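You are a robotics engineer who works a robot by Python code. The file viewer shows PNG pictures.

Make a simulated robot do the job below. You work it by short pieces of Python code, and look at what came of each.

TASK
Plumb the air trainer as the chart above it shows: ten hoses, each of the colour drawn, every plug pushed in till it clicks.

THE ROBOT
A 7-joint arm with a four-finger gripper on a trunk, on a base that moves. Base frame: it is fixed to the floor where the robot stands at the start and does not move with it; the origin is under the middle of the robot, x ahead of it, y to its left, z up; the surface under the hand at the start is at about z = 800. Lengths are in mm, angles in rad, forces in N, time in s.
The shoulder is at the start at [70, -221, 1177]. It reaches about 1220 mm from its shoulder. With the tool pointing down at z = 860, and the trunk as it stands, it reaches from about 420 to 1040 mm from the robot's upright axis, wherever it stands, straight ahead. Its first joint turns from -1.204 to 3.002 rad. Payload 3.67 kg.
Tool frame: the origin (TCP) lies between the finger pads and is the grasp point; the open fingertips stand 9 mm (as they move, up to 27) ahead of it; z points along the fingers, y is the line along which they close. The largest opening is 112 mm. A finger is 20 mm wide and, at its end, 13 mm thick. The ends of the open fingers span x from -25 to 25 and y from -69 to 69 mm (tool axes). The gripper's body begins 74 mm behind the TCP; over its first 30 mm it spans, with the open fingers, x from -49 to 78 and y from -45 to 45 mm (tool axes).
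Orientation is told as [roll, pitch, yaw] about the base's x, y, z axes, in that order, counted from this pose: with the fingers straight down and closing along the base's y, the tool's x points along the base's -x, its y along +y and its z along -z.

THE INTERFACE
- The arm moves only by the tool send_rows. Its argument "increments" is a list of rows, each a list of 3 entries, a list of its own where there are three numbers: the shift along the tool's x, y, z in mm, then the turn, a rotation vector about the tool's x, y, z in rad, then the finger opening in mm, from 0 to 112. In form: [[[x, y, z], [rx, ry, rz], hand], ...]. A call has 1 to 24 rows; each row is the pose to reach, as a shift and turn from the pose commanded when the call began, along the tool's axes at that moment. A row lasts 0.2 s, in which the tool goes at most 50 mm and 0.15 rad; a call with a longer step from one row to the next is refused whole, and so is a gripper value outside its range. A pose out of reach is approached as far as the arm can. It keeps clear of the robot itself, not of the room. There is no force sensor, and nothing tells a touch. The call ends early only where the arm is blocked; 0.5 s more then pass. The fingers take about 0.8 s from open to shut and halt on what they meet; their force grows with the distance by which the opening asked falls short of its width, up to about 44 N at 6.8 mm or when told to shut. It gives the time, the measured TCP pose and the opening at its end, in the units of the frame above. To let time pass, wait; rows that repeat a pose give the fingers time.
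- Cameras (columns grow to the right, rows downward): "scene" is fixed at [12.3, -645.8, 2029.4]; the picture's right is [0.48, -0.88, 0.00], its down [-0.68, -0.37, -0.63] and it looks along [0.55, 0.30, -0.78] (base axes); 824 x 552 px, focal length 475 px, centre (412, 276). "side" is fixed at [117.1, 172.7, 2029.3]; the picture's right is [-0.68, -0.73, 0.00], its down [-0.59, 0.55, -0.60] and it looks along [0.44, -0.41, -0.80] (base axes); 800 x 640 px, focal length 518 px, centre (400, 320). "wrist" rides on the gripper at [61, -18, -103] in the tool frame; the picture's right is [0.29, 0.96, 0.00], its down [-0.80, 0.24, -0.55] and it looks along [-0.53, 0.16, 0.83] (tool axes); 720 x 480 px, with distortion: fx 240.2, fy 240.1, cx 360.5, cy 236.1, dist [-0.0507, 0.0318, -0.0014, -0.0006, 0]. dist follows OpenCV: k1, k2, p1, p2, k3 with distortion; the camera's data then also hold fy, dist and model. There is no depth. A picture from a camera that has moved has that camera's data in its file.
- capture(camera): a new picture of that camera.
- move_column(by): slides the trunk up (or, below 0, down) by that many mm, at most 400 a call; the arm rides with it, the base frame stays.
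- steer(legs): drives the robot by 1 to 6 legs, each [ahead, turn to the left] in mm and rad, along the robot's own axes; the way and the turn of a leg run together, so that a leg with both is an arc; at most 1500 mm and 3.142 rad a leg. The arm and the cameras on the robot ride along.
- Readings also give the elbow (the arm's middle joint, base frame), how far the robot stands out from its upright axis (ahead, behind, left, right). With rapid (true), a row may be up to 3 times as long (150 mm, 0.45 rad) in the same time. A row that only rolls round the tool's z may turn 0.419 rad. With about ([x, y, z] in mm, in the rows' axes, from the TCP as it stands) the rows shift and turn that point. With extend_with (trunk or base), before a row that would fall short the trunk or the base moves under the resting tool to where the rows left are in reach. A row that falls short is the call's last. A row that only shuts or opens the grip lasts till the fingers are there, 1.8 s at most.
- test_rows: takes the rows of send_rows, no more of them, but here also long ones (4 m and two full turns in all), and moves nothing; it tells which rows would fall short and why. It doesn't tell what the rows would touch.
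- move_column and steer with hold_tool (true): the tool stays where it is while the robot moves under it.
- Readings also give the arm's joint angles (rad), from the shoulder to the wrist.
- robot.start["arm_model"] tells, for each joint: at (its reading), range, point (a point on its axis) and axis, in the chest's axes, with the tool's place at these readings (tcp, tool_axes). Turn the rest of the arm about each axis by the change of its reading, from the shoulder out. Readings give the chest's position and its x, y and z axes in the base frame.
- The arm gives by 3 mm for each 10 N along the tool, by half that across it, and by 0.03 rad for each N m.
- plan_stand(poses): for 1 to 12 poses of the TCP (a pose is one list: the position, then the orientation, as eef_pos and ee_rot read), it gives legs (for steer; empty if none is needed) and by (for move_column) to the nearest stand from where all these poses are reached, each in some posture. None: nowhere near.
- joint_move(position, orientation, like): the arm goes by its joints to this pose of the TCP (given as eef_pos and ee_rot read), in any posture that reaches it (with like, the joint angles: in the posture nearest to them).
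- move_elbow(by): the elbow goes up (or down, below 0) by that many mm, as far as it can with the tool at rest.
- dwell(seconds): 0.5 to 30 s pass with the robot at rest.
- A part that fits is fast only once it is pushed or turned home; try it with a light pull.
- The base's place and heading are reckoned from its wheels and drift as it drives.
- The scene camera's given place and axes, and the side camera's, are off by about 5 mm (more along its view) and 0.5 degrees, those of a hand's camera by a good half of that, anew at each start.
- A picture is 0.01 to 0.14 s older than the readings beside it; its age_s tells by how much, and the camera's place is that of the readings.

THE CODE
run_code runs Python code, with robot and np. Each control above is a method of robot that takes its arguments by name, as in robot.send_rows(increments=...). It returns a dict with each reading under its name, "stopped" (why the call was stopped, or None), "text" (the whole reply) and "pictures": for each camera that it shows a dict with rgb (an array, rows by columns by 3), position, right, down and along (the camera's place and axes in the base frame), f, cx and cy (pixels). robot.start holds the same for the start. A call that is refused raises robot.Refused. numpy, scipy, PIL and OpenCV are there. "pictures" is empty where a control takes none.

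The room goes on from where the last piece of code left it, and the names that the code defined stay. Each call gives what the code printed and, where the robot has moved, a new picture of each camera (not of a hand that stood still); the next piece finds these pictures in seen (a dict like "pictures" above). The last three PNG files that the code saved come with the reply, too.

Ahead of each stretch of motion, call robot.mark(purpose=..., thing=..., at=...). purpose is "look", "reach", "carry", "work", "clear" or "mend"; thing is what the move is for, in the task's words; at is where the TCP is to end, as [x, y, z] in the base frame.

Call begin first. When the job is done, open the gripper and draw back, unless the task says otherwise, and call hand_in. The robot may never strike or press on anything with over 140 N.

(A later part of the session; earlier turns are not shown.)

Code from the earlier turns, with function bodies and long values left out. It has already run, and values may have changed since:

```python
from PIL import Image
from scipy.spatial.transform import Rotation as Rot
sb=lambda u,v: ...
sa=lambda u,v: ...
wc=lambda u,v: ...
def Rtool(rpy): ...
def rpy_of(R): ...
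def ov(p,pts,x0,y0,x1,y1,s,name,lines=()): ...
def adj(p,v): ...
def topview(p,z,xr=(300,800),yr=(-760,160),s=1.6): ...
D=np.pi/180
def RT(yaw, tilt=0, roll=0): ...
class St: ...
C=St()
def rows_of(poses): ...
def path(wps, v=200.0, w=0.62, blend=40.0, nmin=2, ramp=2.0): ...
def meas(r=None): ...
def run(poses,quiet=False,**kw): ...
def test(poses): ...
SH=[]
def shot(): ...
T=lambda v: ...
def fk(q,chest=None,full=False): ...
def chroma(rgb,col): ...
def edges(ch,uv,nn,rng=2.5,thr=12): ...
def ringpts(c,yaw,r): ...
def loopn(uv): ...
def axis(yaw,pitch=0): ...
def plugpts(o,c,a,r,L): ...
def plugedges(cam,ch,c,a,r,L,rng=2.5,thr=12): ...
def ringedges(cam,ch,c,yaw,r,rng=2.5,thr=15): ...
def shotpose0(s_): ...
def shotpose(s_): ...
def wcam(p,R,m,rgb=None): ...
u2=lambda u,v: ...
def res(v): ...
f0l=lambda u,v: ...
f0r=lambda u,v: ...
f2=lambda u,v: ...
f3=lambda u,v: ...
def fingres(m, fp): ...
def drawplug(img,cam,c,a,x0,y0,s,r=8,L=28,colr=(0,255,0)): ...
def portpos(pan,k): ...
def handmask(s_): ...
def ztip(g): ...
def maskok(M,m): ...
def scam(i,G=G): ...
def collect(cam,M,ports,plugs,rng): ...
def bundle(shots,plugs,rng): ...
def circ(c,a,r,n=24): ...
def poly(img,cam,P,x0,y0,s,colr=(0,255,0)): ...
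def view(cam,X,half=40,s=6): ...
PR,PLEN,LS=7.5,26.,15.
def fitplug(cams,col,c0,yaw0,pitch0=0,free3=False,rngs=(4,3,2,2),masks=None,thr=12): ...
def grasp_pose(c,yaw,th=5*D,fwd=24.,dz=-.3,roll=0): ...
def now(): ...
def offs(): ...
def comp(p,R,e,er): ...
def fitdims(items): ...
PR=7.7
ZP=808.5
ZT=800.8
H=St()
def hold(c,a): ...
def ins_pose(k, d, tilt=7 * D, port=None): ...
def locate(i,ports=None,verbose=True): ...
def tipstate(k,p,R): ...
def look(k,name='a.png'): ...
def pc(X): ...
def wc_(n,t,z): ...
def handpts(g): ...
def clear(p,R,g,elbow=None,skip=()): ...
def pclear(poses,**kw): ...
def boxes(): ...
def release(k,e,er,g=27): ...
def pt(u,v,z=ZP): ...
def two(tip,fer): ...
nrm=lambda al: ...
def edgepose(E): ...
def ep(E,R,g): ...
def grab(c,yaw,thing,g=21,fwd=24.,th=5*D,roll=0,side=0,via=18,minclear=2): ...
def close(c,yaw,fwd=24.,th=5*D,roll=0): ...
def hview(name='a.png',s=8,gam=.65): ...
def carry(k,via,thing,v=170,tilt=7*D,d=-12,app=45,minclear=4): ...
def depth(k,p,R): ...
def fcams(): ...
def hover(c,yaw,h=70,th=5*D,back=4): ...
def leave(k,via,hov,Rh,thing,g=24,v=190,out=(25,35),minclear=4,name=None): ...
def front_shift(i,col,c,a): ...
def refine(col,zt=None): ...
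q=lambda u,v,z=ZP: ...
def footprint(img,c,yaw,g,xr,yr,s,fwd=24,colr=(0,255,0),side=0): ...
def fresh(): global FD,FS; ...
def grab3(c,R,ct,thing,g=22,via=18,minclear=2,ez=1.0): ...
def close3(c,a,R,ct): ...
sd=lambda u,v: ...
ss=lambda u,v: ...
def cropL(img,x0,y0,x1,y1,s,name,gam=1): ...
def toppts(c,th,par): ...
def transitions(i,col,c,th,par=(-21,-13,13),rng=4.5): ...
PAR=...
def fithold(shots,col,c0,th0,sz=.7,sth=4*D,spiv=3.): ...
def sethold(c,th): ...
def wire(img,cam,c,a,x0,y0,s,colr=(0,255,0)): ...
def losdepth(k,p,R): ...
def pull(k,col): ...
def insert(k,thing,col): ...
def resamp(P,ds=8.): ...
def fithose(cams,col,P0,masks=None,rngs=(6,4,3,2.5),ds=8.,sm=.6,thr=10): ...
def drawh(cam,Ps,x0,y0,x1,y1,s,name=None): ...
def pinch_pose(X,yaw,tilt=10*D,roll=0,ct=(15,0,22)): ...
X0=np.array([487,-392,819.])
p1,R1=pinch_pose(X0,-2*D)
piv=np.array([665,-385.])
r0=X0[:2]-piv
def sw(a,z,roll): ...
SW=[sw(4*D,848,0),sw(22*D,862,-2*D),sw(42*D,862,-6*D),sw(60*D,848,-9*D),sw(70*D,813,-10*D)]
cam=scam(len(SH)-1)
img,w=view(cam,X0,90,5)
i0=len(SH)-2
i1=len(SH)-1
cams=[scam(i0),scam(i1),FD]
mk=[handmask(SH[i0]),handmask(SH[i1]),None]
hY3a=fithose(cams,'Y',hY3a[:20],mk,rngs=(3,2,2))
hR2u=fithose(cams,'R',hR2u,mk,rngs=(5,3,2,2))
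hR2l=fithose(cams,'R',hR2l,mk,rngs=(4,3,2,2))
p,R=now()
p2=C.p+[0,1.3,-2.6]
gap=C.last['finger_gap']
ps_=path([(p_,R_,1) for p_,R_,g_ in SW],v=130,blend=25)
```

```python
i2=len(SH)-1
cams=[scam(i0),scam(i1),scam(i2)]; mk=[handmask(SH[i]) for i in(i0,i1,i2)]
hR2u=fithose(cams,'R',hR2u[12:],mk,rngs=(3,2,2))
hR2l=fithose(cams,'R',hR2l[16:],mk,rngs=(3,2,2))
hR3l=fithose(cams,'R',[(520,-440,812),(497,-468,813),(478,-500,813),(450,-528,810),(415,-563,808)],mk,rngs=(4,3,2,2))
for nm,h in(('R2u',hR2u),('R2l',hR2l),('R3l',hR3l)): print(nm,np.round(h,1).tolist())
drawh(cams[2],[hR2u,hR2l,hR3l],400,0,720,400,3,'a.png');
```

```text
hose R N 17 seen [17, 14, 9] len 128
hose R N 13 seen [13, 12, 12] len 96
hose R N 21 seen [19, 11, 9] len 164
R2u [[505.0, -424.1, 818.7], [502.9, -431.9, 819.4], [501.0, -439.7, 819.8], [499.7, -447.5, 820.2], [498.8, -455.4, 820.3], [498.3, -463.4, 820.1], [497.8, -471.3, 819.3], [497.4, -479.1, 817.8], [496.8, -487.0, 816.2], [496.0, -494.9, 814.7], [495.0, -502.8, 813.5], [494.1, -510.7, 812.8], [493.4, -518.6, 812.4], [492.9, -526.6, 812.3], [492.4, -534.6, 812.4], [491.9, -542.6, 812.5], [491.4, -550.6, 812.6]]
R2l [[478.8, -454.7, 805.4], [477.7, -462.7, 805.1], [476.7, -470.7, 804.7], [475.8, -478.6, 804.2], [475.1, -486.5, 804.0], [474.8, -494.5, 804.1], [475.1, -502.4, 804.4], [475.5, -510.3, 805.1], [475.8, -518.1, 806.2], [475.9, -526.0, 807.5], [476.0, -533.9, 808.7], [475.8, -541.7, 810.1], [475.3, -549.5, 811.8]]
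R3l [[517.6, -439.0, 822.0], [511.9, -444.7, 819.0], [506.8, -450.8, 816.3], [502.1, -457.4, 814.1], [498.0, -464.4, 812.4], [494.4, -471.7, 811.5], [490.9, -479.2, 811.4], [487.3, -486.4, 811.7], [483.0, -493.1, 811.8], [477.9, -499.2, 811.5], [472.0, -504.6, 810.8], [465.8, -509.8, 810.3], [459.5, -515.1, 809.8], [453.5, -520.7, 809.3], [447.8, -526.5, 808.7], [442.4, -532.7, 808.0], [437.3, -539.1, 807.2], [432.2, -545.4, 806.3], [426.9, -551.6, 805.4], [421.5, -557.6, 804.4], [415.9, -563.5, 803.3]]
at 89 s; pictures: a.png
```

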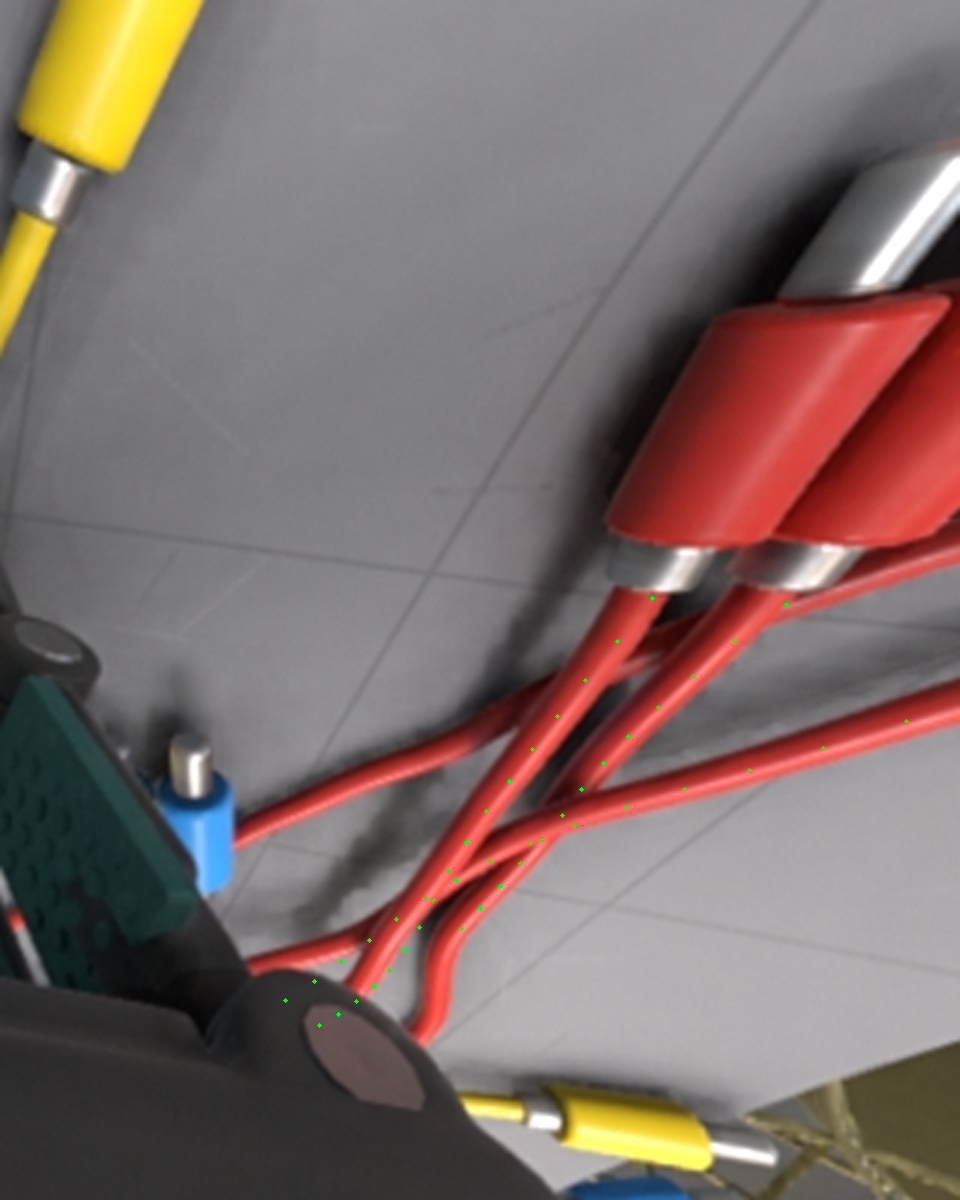

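```python
X1=np.array([493.5,-517,812.5]); CT=(-15,0,23.7); p1,R1=pinch_pose(X1,-94*D,-10*D,-12*D,CT)
pa,Ra=C.p.copy(),C.R.copy()
robot.mark(purpose='clear',thing='yellow hose',at=(pa+[-12,0,40]).tolist())
run([(pa+[0,0,1],Ra,20)],quiet=True)
wps=[(pa+[-14,2,42],RT(60*D,8*D,-8*D),20),(np.array([545,-530,895.]),RT(-15*D,0,-3*D),19),(p1+[9,0,42],R1,17)]
ps_=path(wps,v=170,w=.72,blend=30); print(len(ps_),pclear(ps_))
robot.mark(purpose='reach',thing='red hose',at=p1.tolist())
run(ps_); shot(); fresh()
Image.fromarray(topview(FD,805,(330,720),(-720,-120),2.6)).save('a.png')
```

```text
22 (24.7, 'body', 'valve', 2)
t 94.7 pos [ 509.7 -506.8  880.2] err [ 1.08 -0.05  0.32] rot err deg [ 0.31  0.05 -0.09] gap 17.3 stopped None q [2.635, 0.724, -0.291, 2.039, -0.595, -0.721, 1.585] elbow [285.4, -574.8, 1494.9]
at 95 s; pictures: scene, wrist, side, a.png
```

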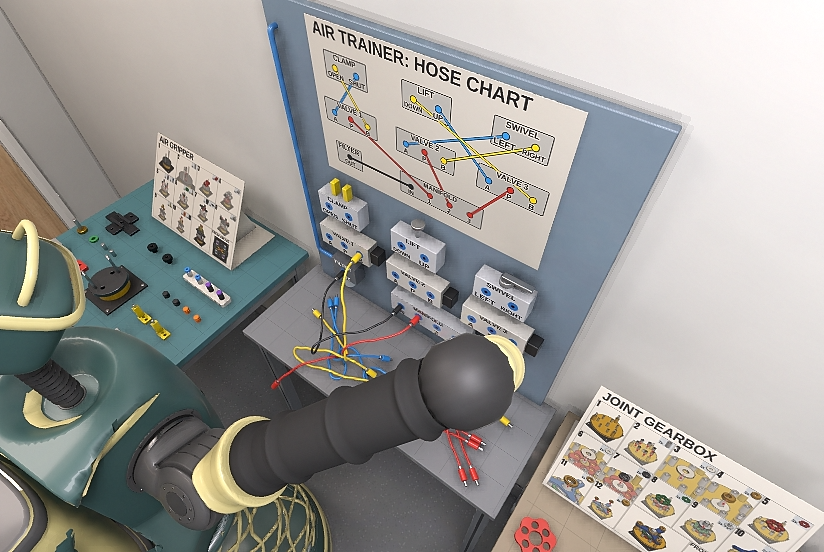

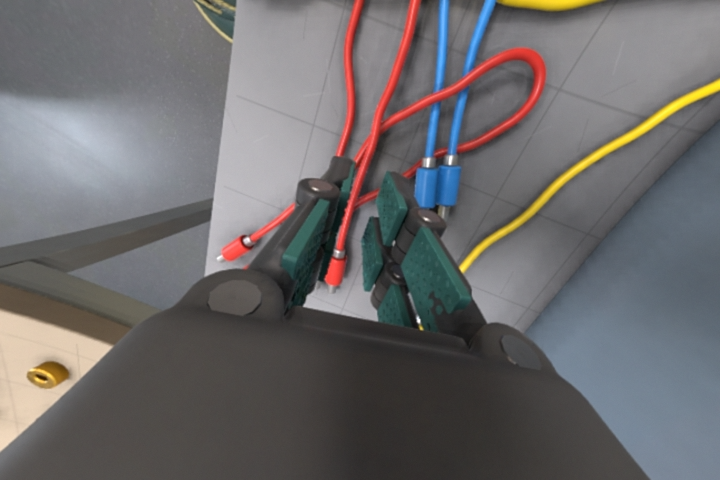

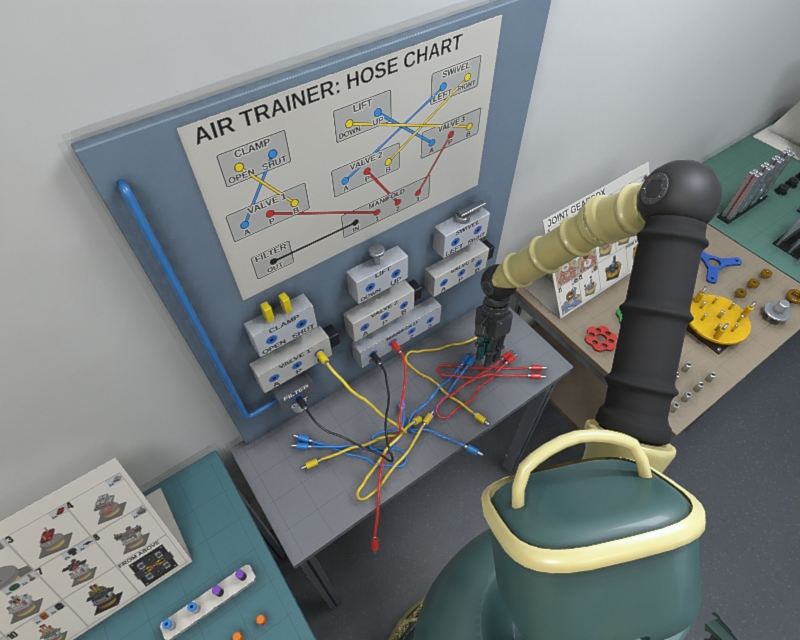

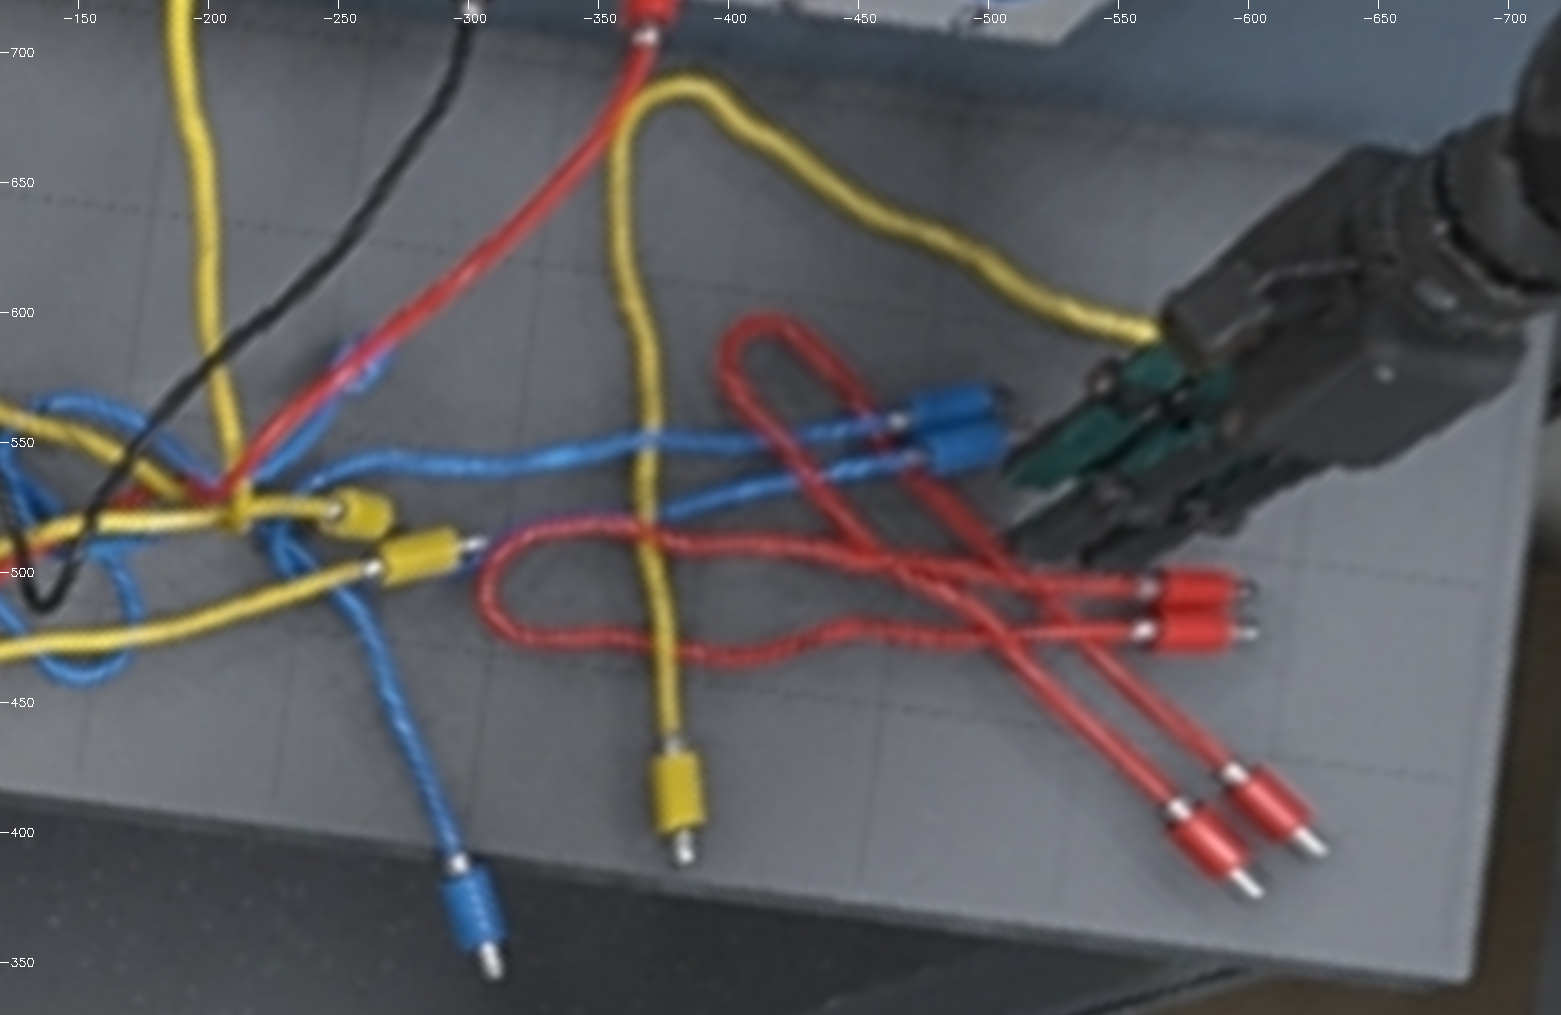

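```python
e,er=offs(); pq,Rq=comp(p1,R1,np.r_[e[:2]*.5,1.2],er*.5)
run(path([(pq+[3.5,0,16],Rq,16),(pq,Rq,15)],v=80,blend=10),quiet=True); shot(); p,R=now(); print('off',p-p1); print(np.round((hR2u-p)@R,1)[7:16])
run([(pq,Rq,11),(pq,Rq,1)]); gap=C.last['finger_gap']; shot(); assert 2.5<gap<8
X2=np.array([523,-517,821.]); p2,R2=pinch_pose(X2,-84*D,-7*D,-8*D,CT)
robot.mark(purpose='work',thing='red hose, part its plugs',at=p2.tolist())
run(path([(pinch_pose(X1+[8,0,14],-91*D,-7*D,-11*D,CT)+(1,)),(p2,R2,1)],v=70,blend=10)); shot(); fresh()
Image.fromarray(topview(FD,805,(330,720),(-720,-120),2.6)).save('a.png')
```

```text
off [-0.54  1.6  -0.77]
[[ 22.    0.5  23.8]
 [ 13.9   0.8  24. ]
 [  5.9   0.9  24.1]
 [ -2.1   0.8  24. ]
 [-10.1   0.5  23.4]
 [-18.    0.4  22.3]
 [-25.9   0.6  21. ]
 [-33.8   0.6  19.6]
 [-41.7   0.6  18. ]]
t 97.4 pos [ 499.4 -505.8  837. ] err [0.09 1.01 0.32] rot err deg [ 0.35 -0.06 -0.09] gap 5.3 stopped None q [2.552, 0.74, -0.283, 2.04, -0.618, -0.642, 1.588] elbow [309.1, -580.9, 1471.8]
t 98.7 pos [ 524.8 -503.5  847.4] err [-0.45  1.2   1.3 ] rot err deg [ 0.16  0.2  -0.02] gap 5.8 stopped None q [2.541, 0.695, -0.246, 2.037, -0.703, -0.611, 1.522] elbow [320.4, -563.7, 1482.1]
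at 99 s; pictures: scene, wrist, side, a.png
```

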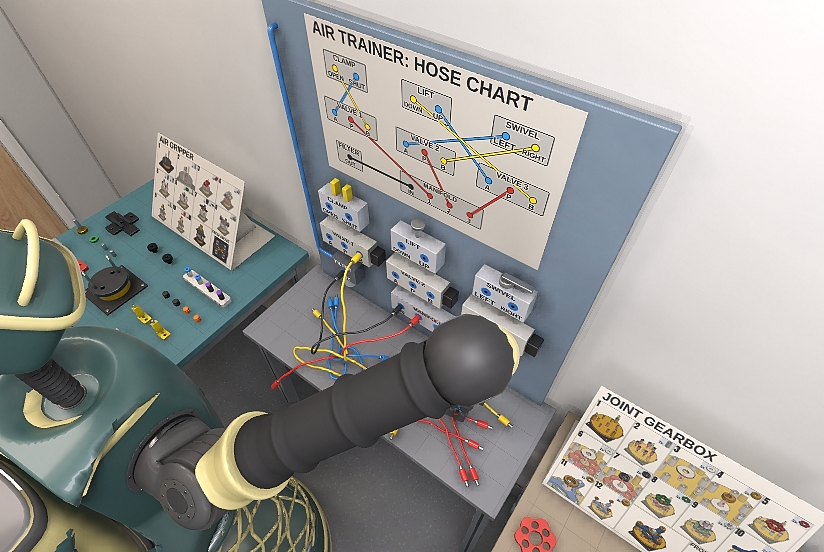

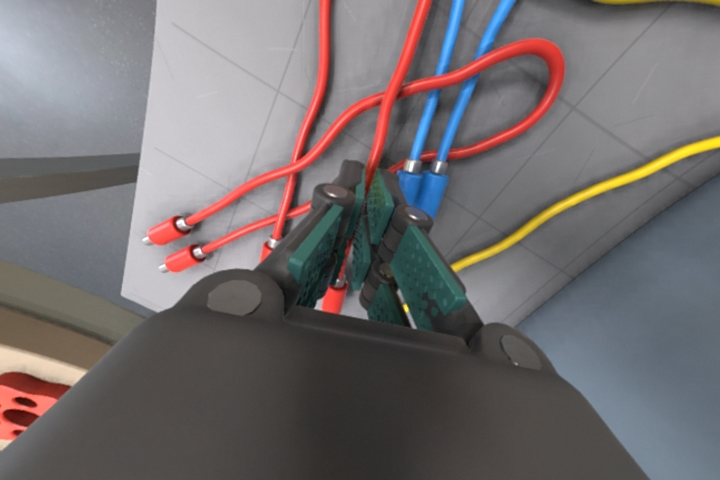

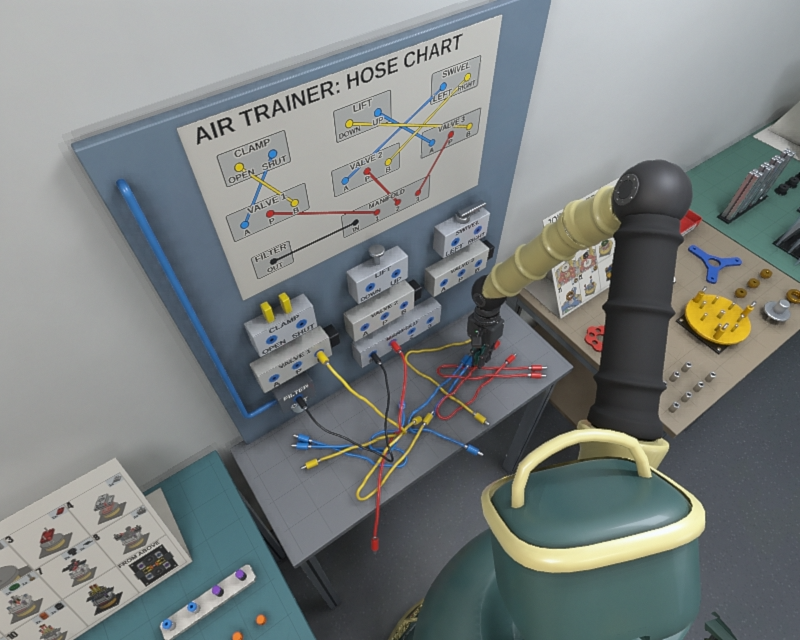

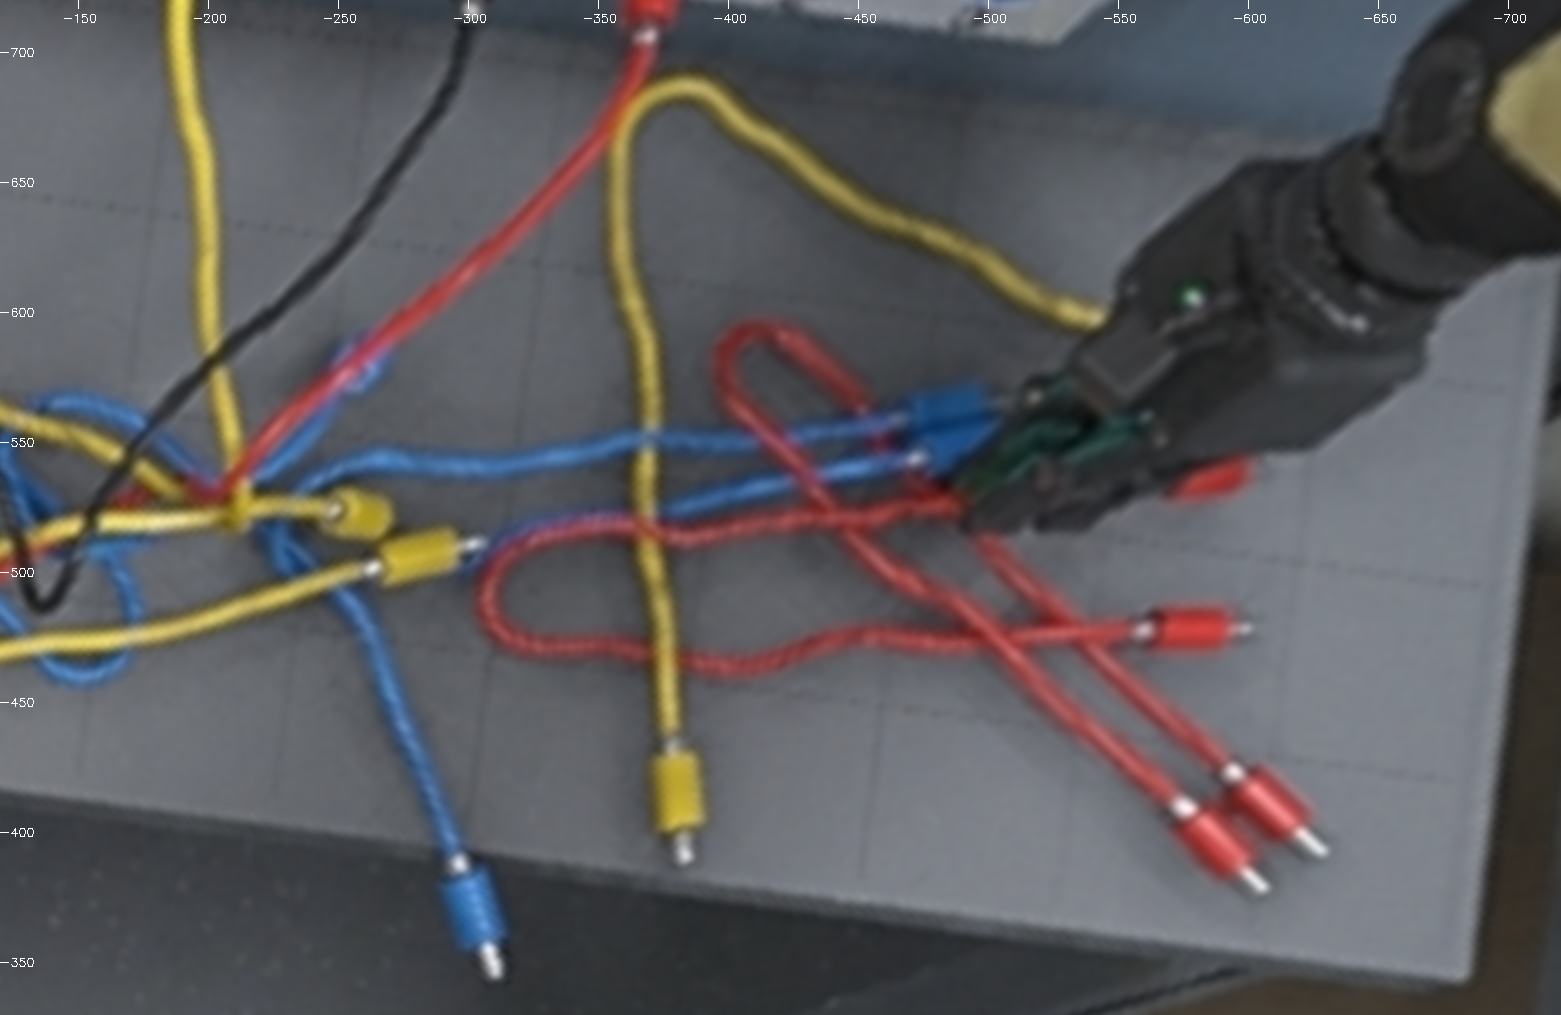

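```python
c=np.array([530,-577,ZP]); yaw=-84*D; gp,gR=grasp_pose(c,yaw)
robot.mark(purpose='reach',thing='red plug',at=gp.tolist())
ps_=[(C.p,C.R,17)]+path([(gp+[0,0,20],gR,24)],v=90); ps_=[(a,b,max(g_,21) if j else g_) for j,(a,b,g_) in enumerate(ps_)]
run(ps_); shot(); fresh(); cam=scam(len(SH)-1)
c,yaw,pt=fitplug([cam,FS],'R',c,yaw,rngs=(8,5,3,2),masks=[handmask(SH[-1]),None])
img,w=view(cam,c,60,7); i2=img.copy(); wire(img,cam,c,axis(yaw,pt),*w); Image.fromarray(np.hstack([img,i2])).save('a.png')
```

```text
t 100.8 pos [ 529.  -552.2  851.8] err [ 1.71 -0.99  2.26] rot err deg [ 0.15 -0.21 -0.09] gap 23.6 stopped None q [2.531, 0.527, -0.391, 2.101, -0.84, -0.305, 1.642] elbow [350.1, -496.8, 1519.7]
plug [ 529.33 -574.84  808.49] yaw -83.1 pitch -0.0 n [12, 13] rms 0.30
at 101 s; pictures: scene, wrist, side, a.png
```

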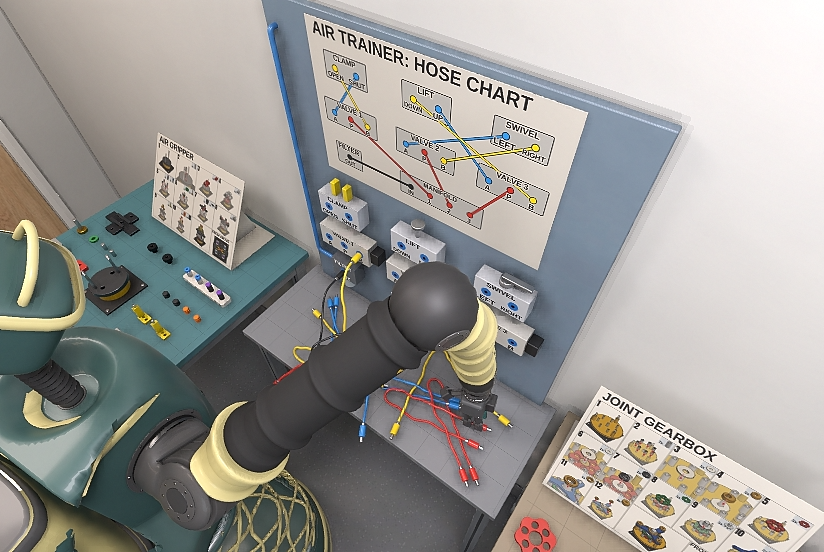

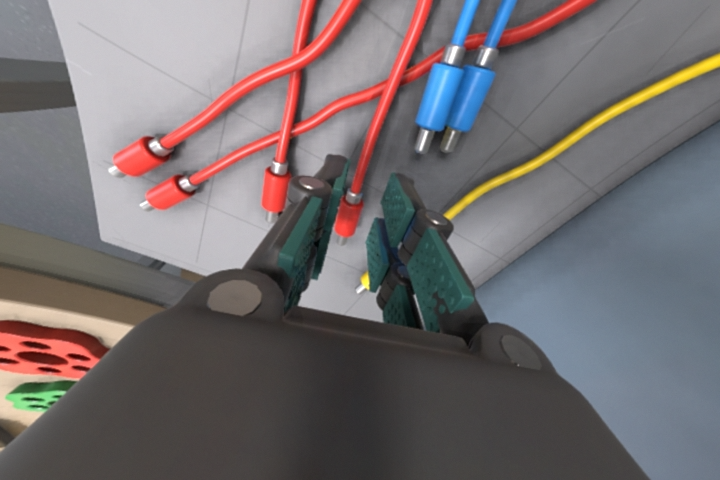

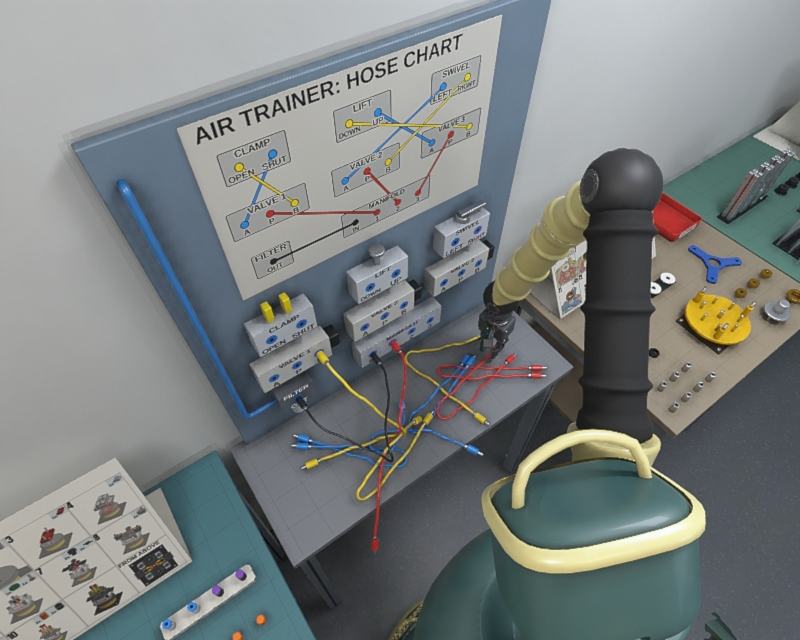

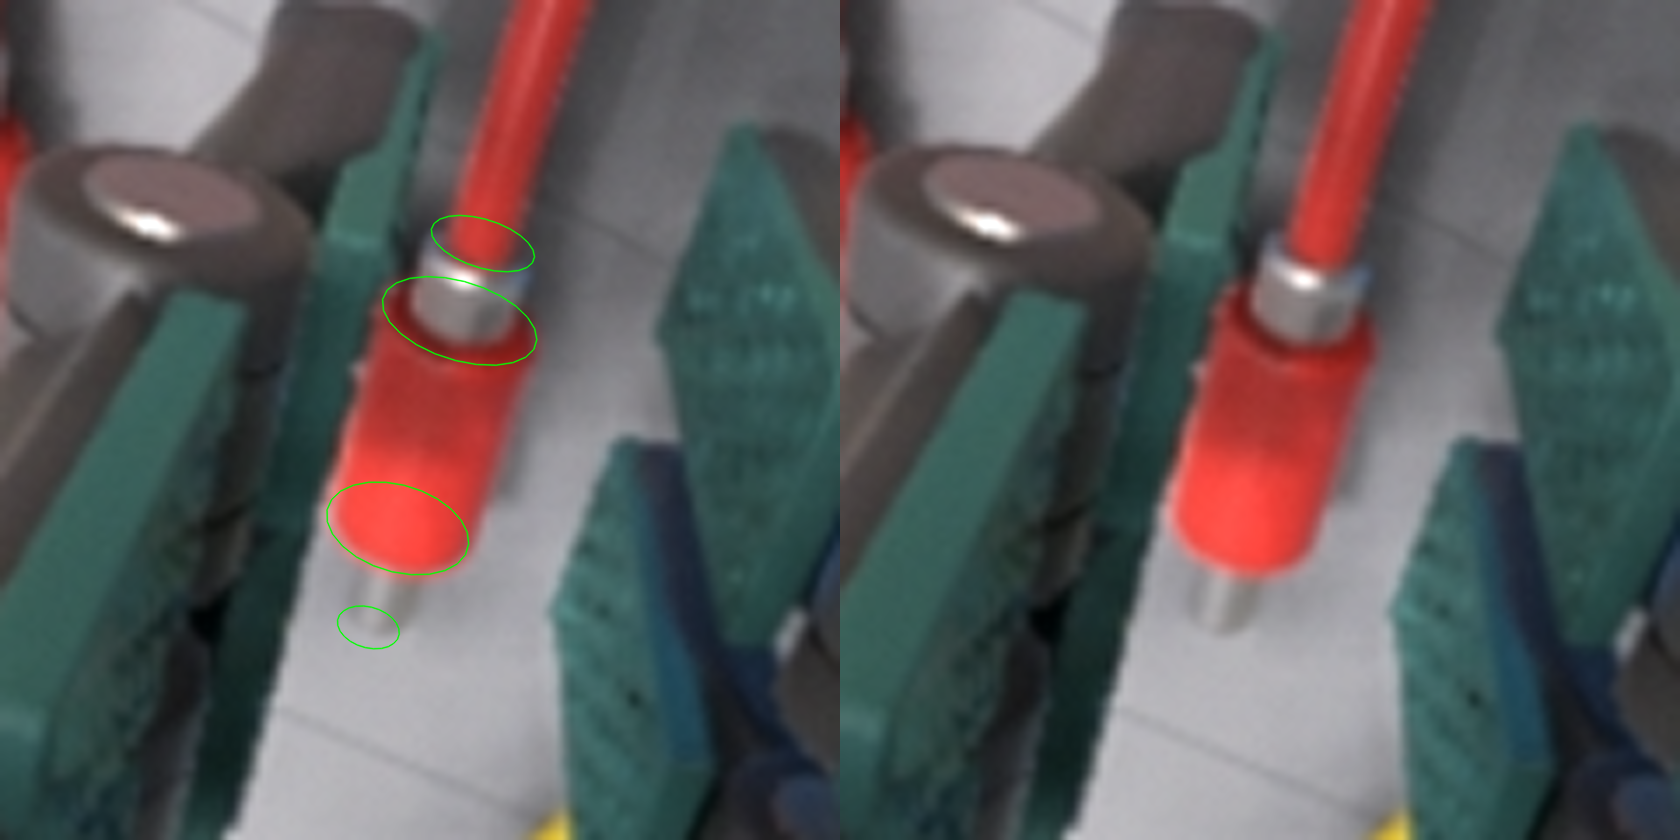

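```python
print(PAR,PR,PLEN,LS)
ims=[]
for pt0 in(-5,-9,-13):
    c_,y_,_=fitplug([cam],'R',np.r_[c[:2],ZT+7.7*np.cos(pt0*D)-13*np.sin(pt0*D)],yaw,pt0*D,rngs=(3,2,2),masks=[handmask(SH[-1])])
    img,w=view(cam,c,40,7); wire(img,cam,c_,axis(y_,pt0*D),*w); ims.append(img)
Image.fromarray(np.hstack(ims)).save('a.png')
```

```text
[-22.12 -14.93  13.34] 7.7 26.0 15.0
plug [ 529.1  -573.96  809.6 ] yaw -82.3 pitch -5.0 n [12] rms 0.12
plug [ 528.94 -573.53  810.44] yaw -81.7 pitch -9.0 n [12] rms 0.25
plug [ 528.83 -573.23  811.23] yaw -81.2 pitch -13.0 n [12] rms 0.38
at 101 s; pictures: a.png
```

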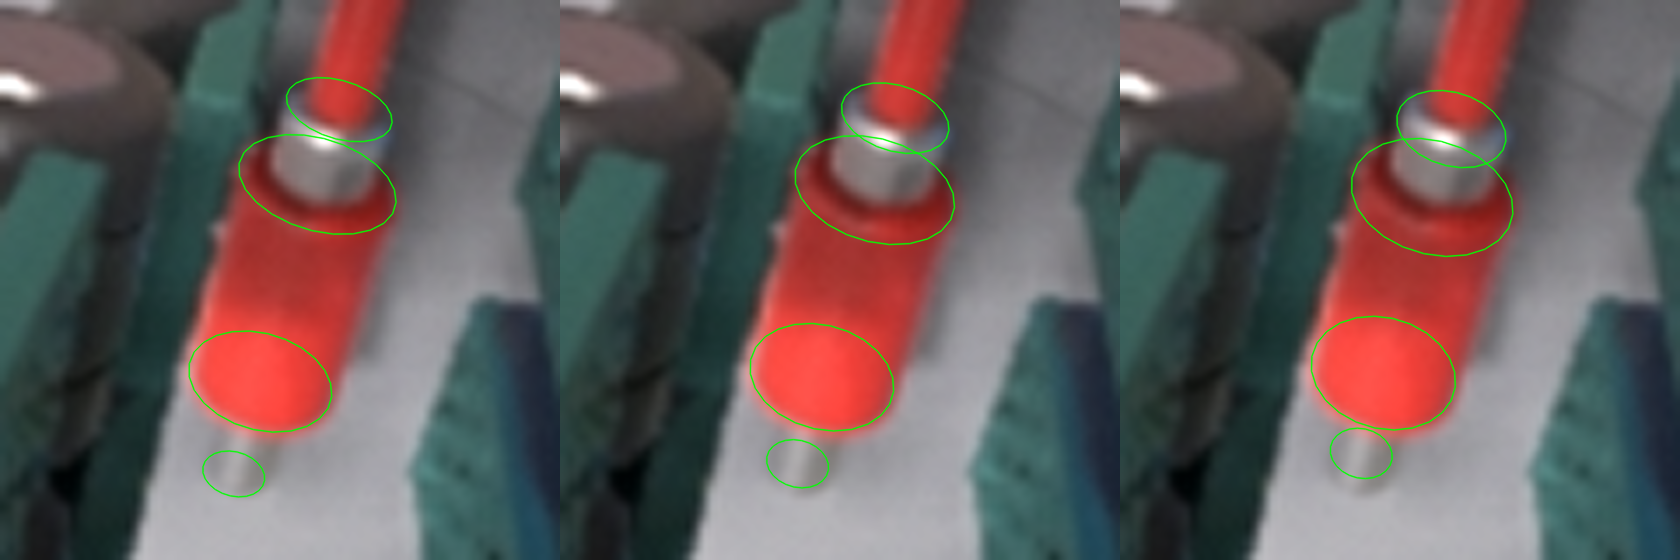

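```python
def take(c,yaw,pt,thing,col,g=21,via=12,th=5*D,side=0,tol=1.6):
    gp,gR,d=grab(c,yaw,thing,g=g,via=via,th=th,side=side)
    assert abs(d[2])<2.5 and np.linalg.norm(d[:2])<4
    gp,gR=grasp_pose(c,yaw,th); e,er=offs(); e[2]=min(e[2],2.2); p1,R1=comp(gp,gR,e,er)
    run([(p1,R1,C.g-3.5),(p1,R1,6)]); shot(); p,R=now(); print('off target',p-gp); hold(c,axis(yaw,pt))
    sethold(*fithold([len(SH)-1],col,H.c.copy(),H.th,sz=.7,sth=2.5*D)); hview()
take(np.array([529.05,-573.85,809.8]),-82.2*D,-6*D,'red plug','R')
```

```text
clearance (65.4, 'ball', 'valve', 0)
off target [-0.64 -1.12 -0.24]
t 102.4 pos [ 524.7 -546.8  829.3] err [-0.39 -0.03  0.82] rot err deg [0.14 0.07 0.3 ] gap 15.5 stopped None q [2.473, 0.513, -0.386, 2.103, -0.85, -0.253, 1.635] elbow [373.4, -487.4, 1507.3]
off target [-0.51  1.38 -0.54]
held [-25.49   0.    21.48] 10.96534403348676
in hand [-23.8   21.65] angle 12.0 [ 0.55 -0.75  0.14  0.1   0.39  0.56]
at 102 s; pictures: scene, wrist, side, a.png
```

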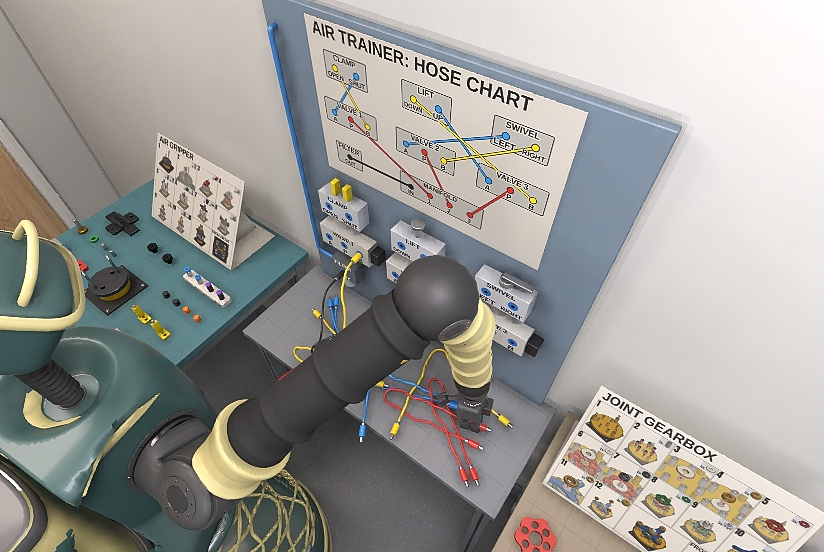

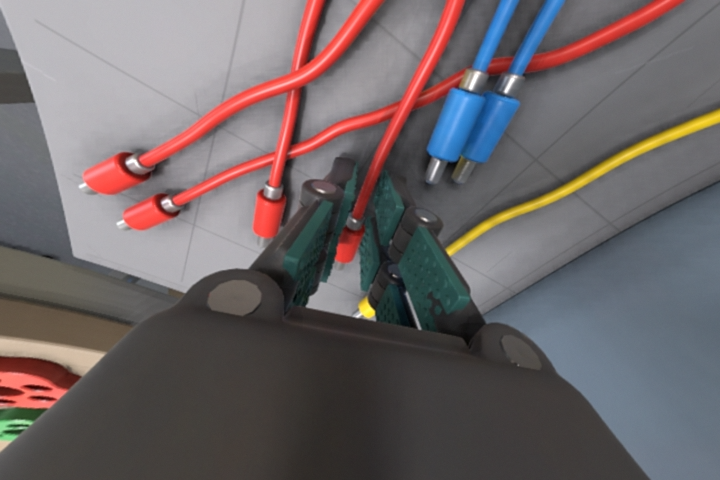

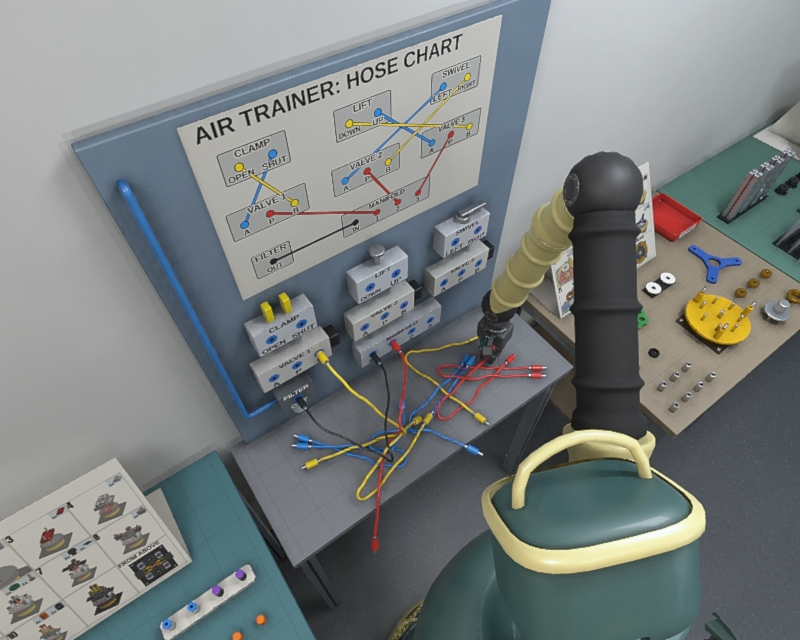

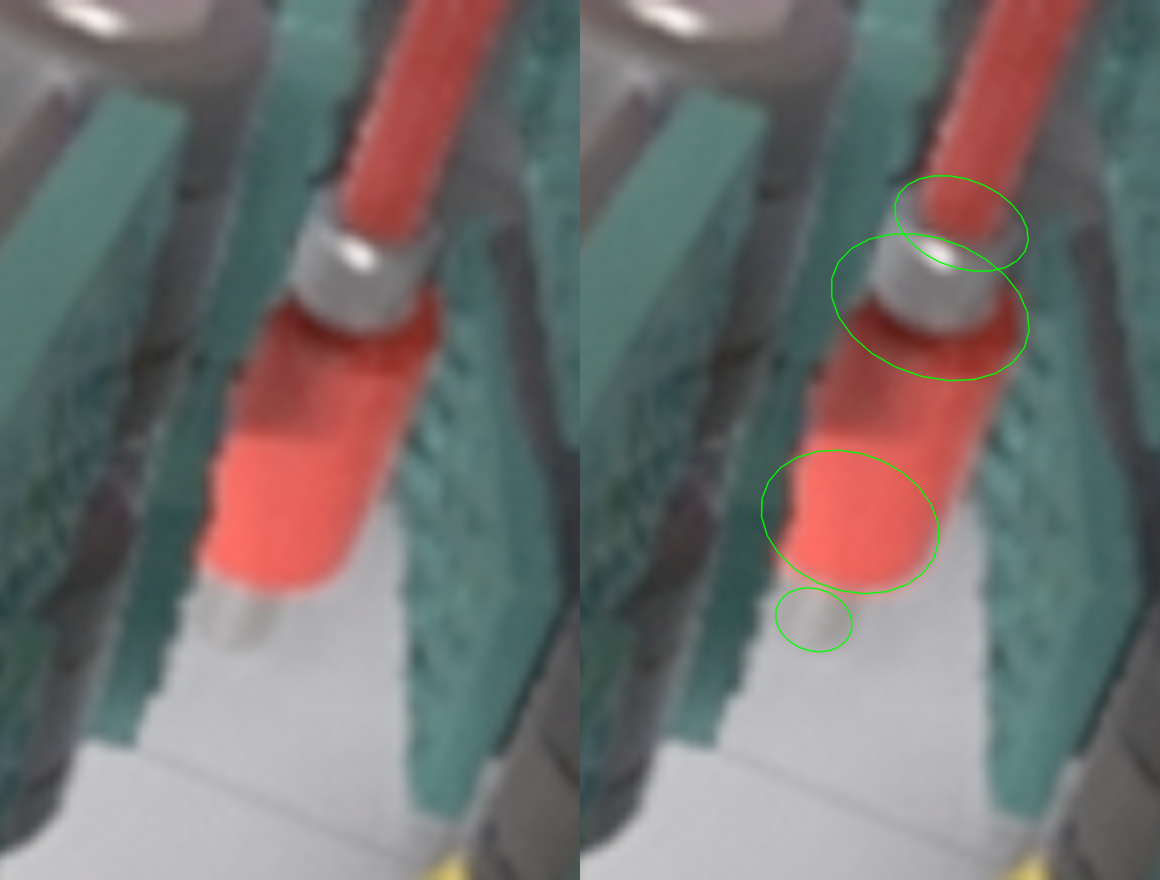

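```python
carry('M2',[(np.array([528,-530,890.]),RT(-72*D,7*D)),(np.array([548,-455,965.]),RT(-38*D,10*D))],'red plug to MANIFOLD 2',tilt=12.5*D)
```

```text
14 clearance (36.1, 'tip', 'plugM1', 13)
t 105.7 pos [ 597.4 -362.2  963.4] err [ 1.47 -1.51 -0.65] rot err deg [0.19 0.16 0.15] gap 15.5 stopped None q [2.698, 0.485, -0.049, 2.25, -1.201, -0.396, 0.944] elbow [298.4, -465.0, 1577.1]
locate [ 0.69  0.55 -0.65] [ 0.    0.   -0.04] bias -0.02 [('OUT', 17), ('M2', 14)] rms 0.25
tip vs M2 depth -9.4 left -0.3 up -1.0 | axis left 0.1 up 0.4 deg
at 106 s; pictures: scene, wrist, side, a.png
```

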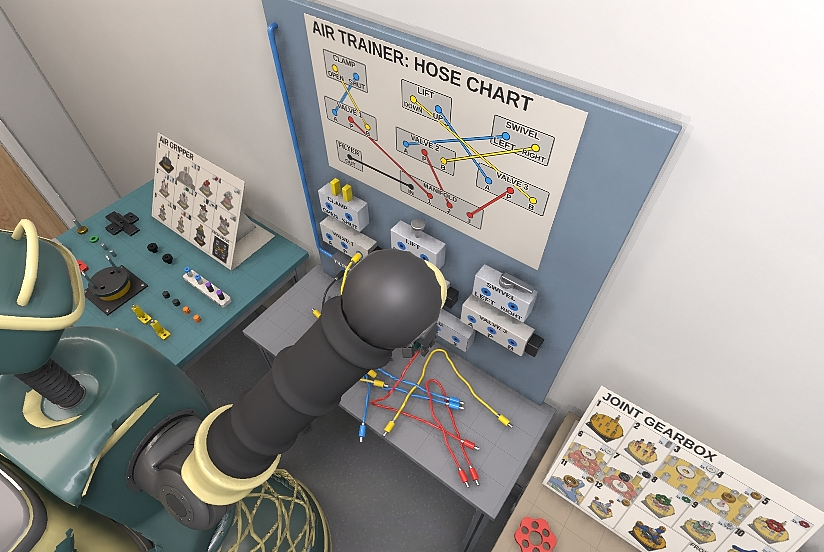

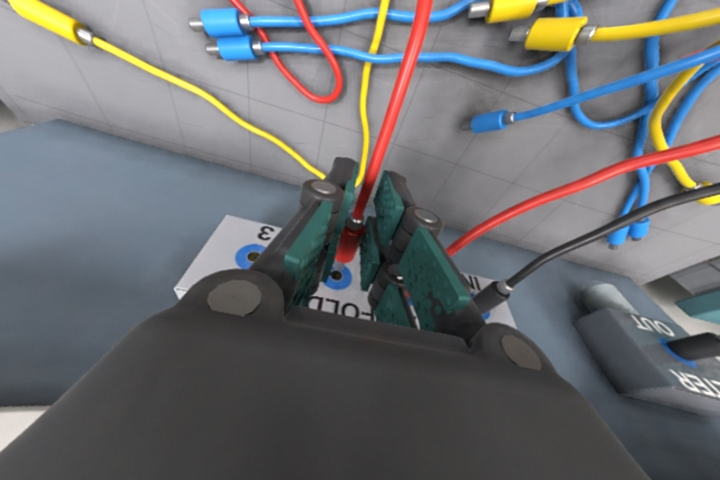

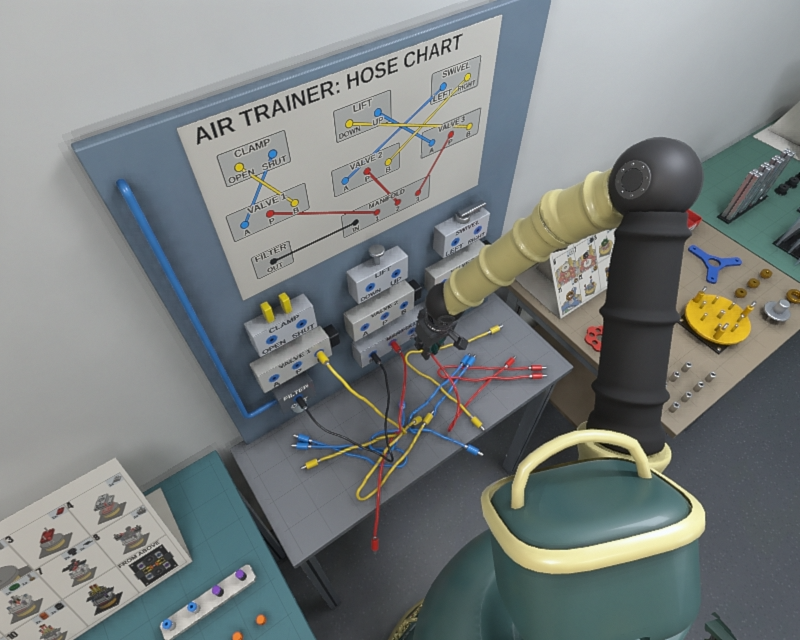

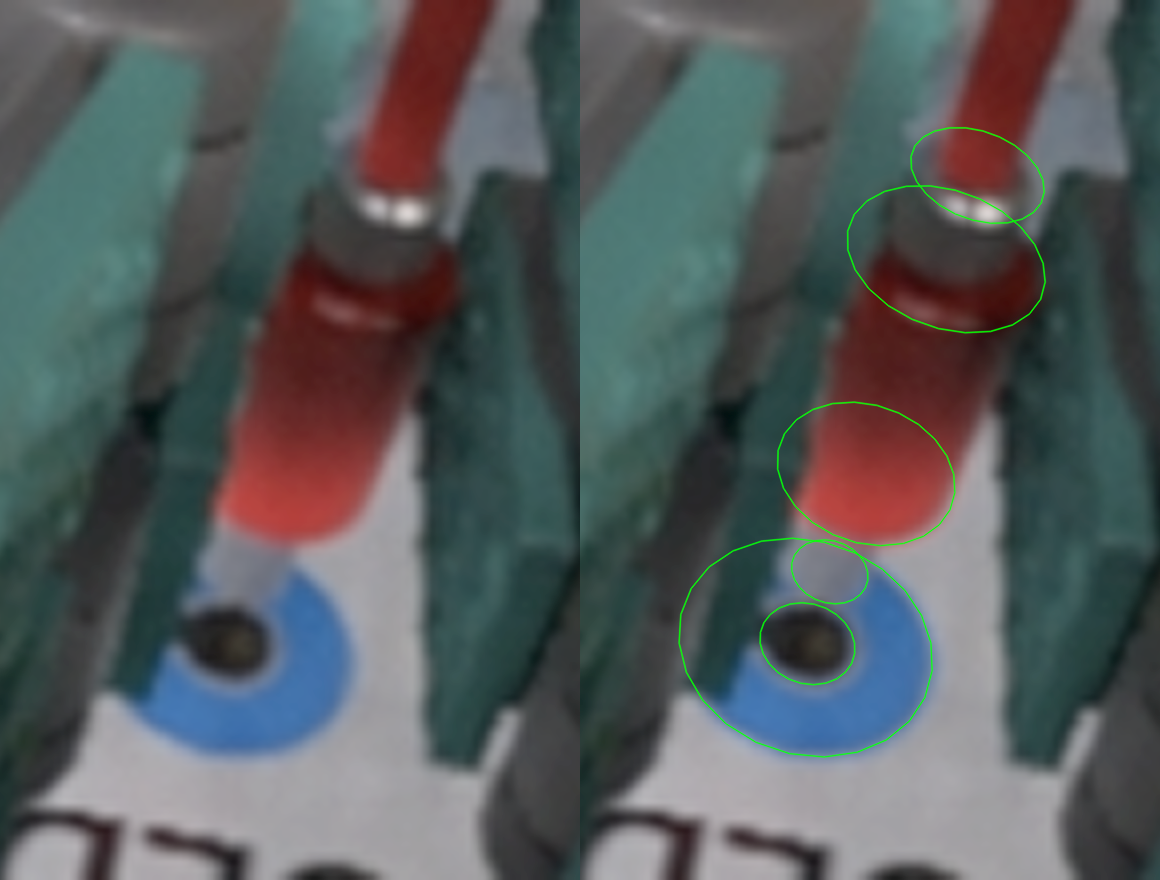

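```python
insert('M2','red plug into MANIFOLD 2','R'); fresh()
Image.fromarray(topview(FD,805,(330,720),(-720,-120),2.6)).save('b.png')
```

```text
tip vs M2 depth 11.5 left 0.6 up 2.0 | axis left 0.2 up 0.3 deg
tip vs M2 depth 11.5 left -0.1 up 2.0 | axis left 0.0 up 1.1 deg
holds 11.45 11.52 los 13.89 14.05 gap 15.5
at 108 s; pictures: scene, wrist, side, a.png, b.png
```

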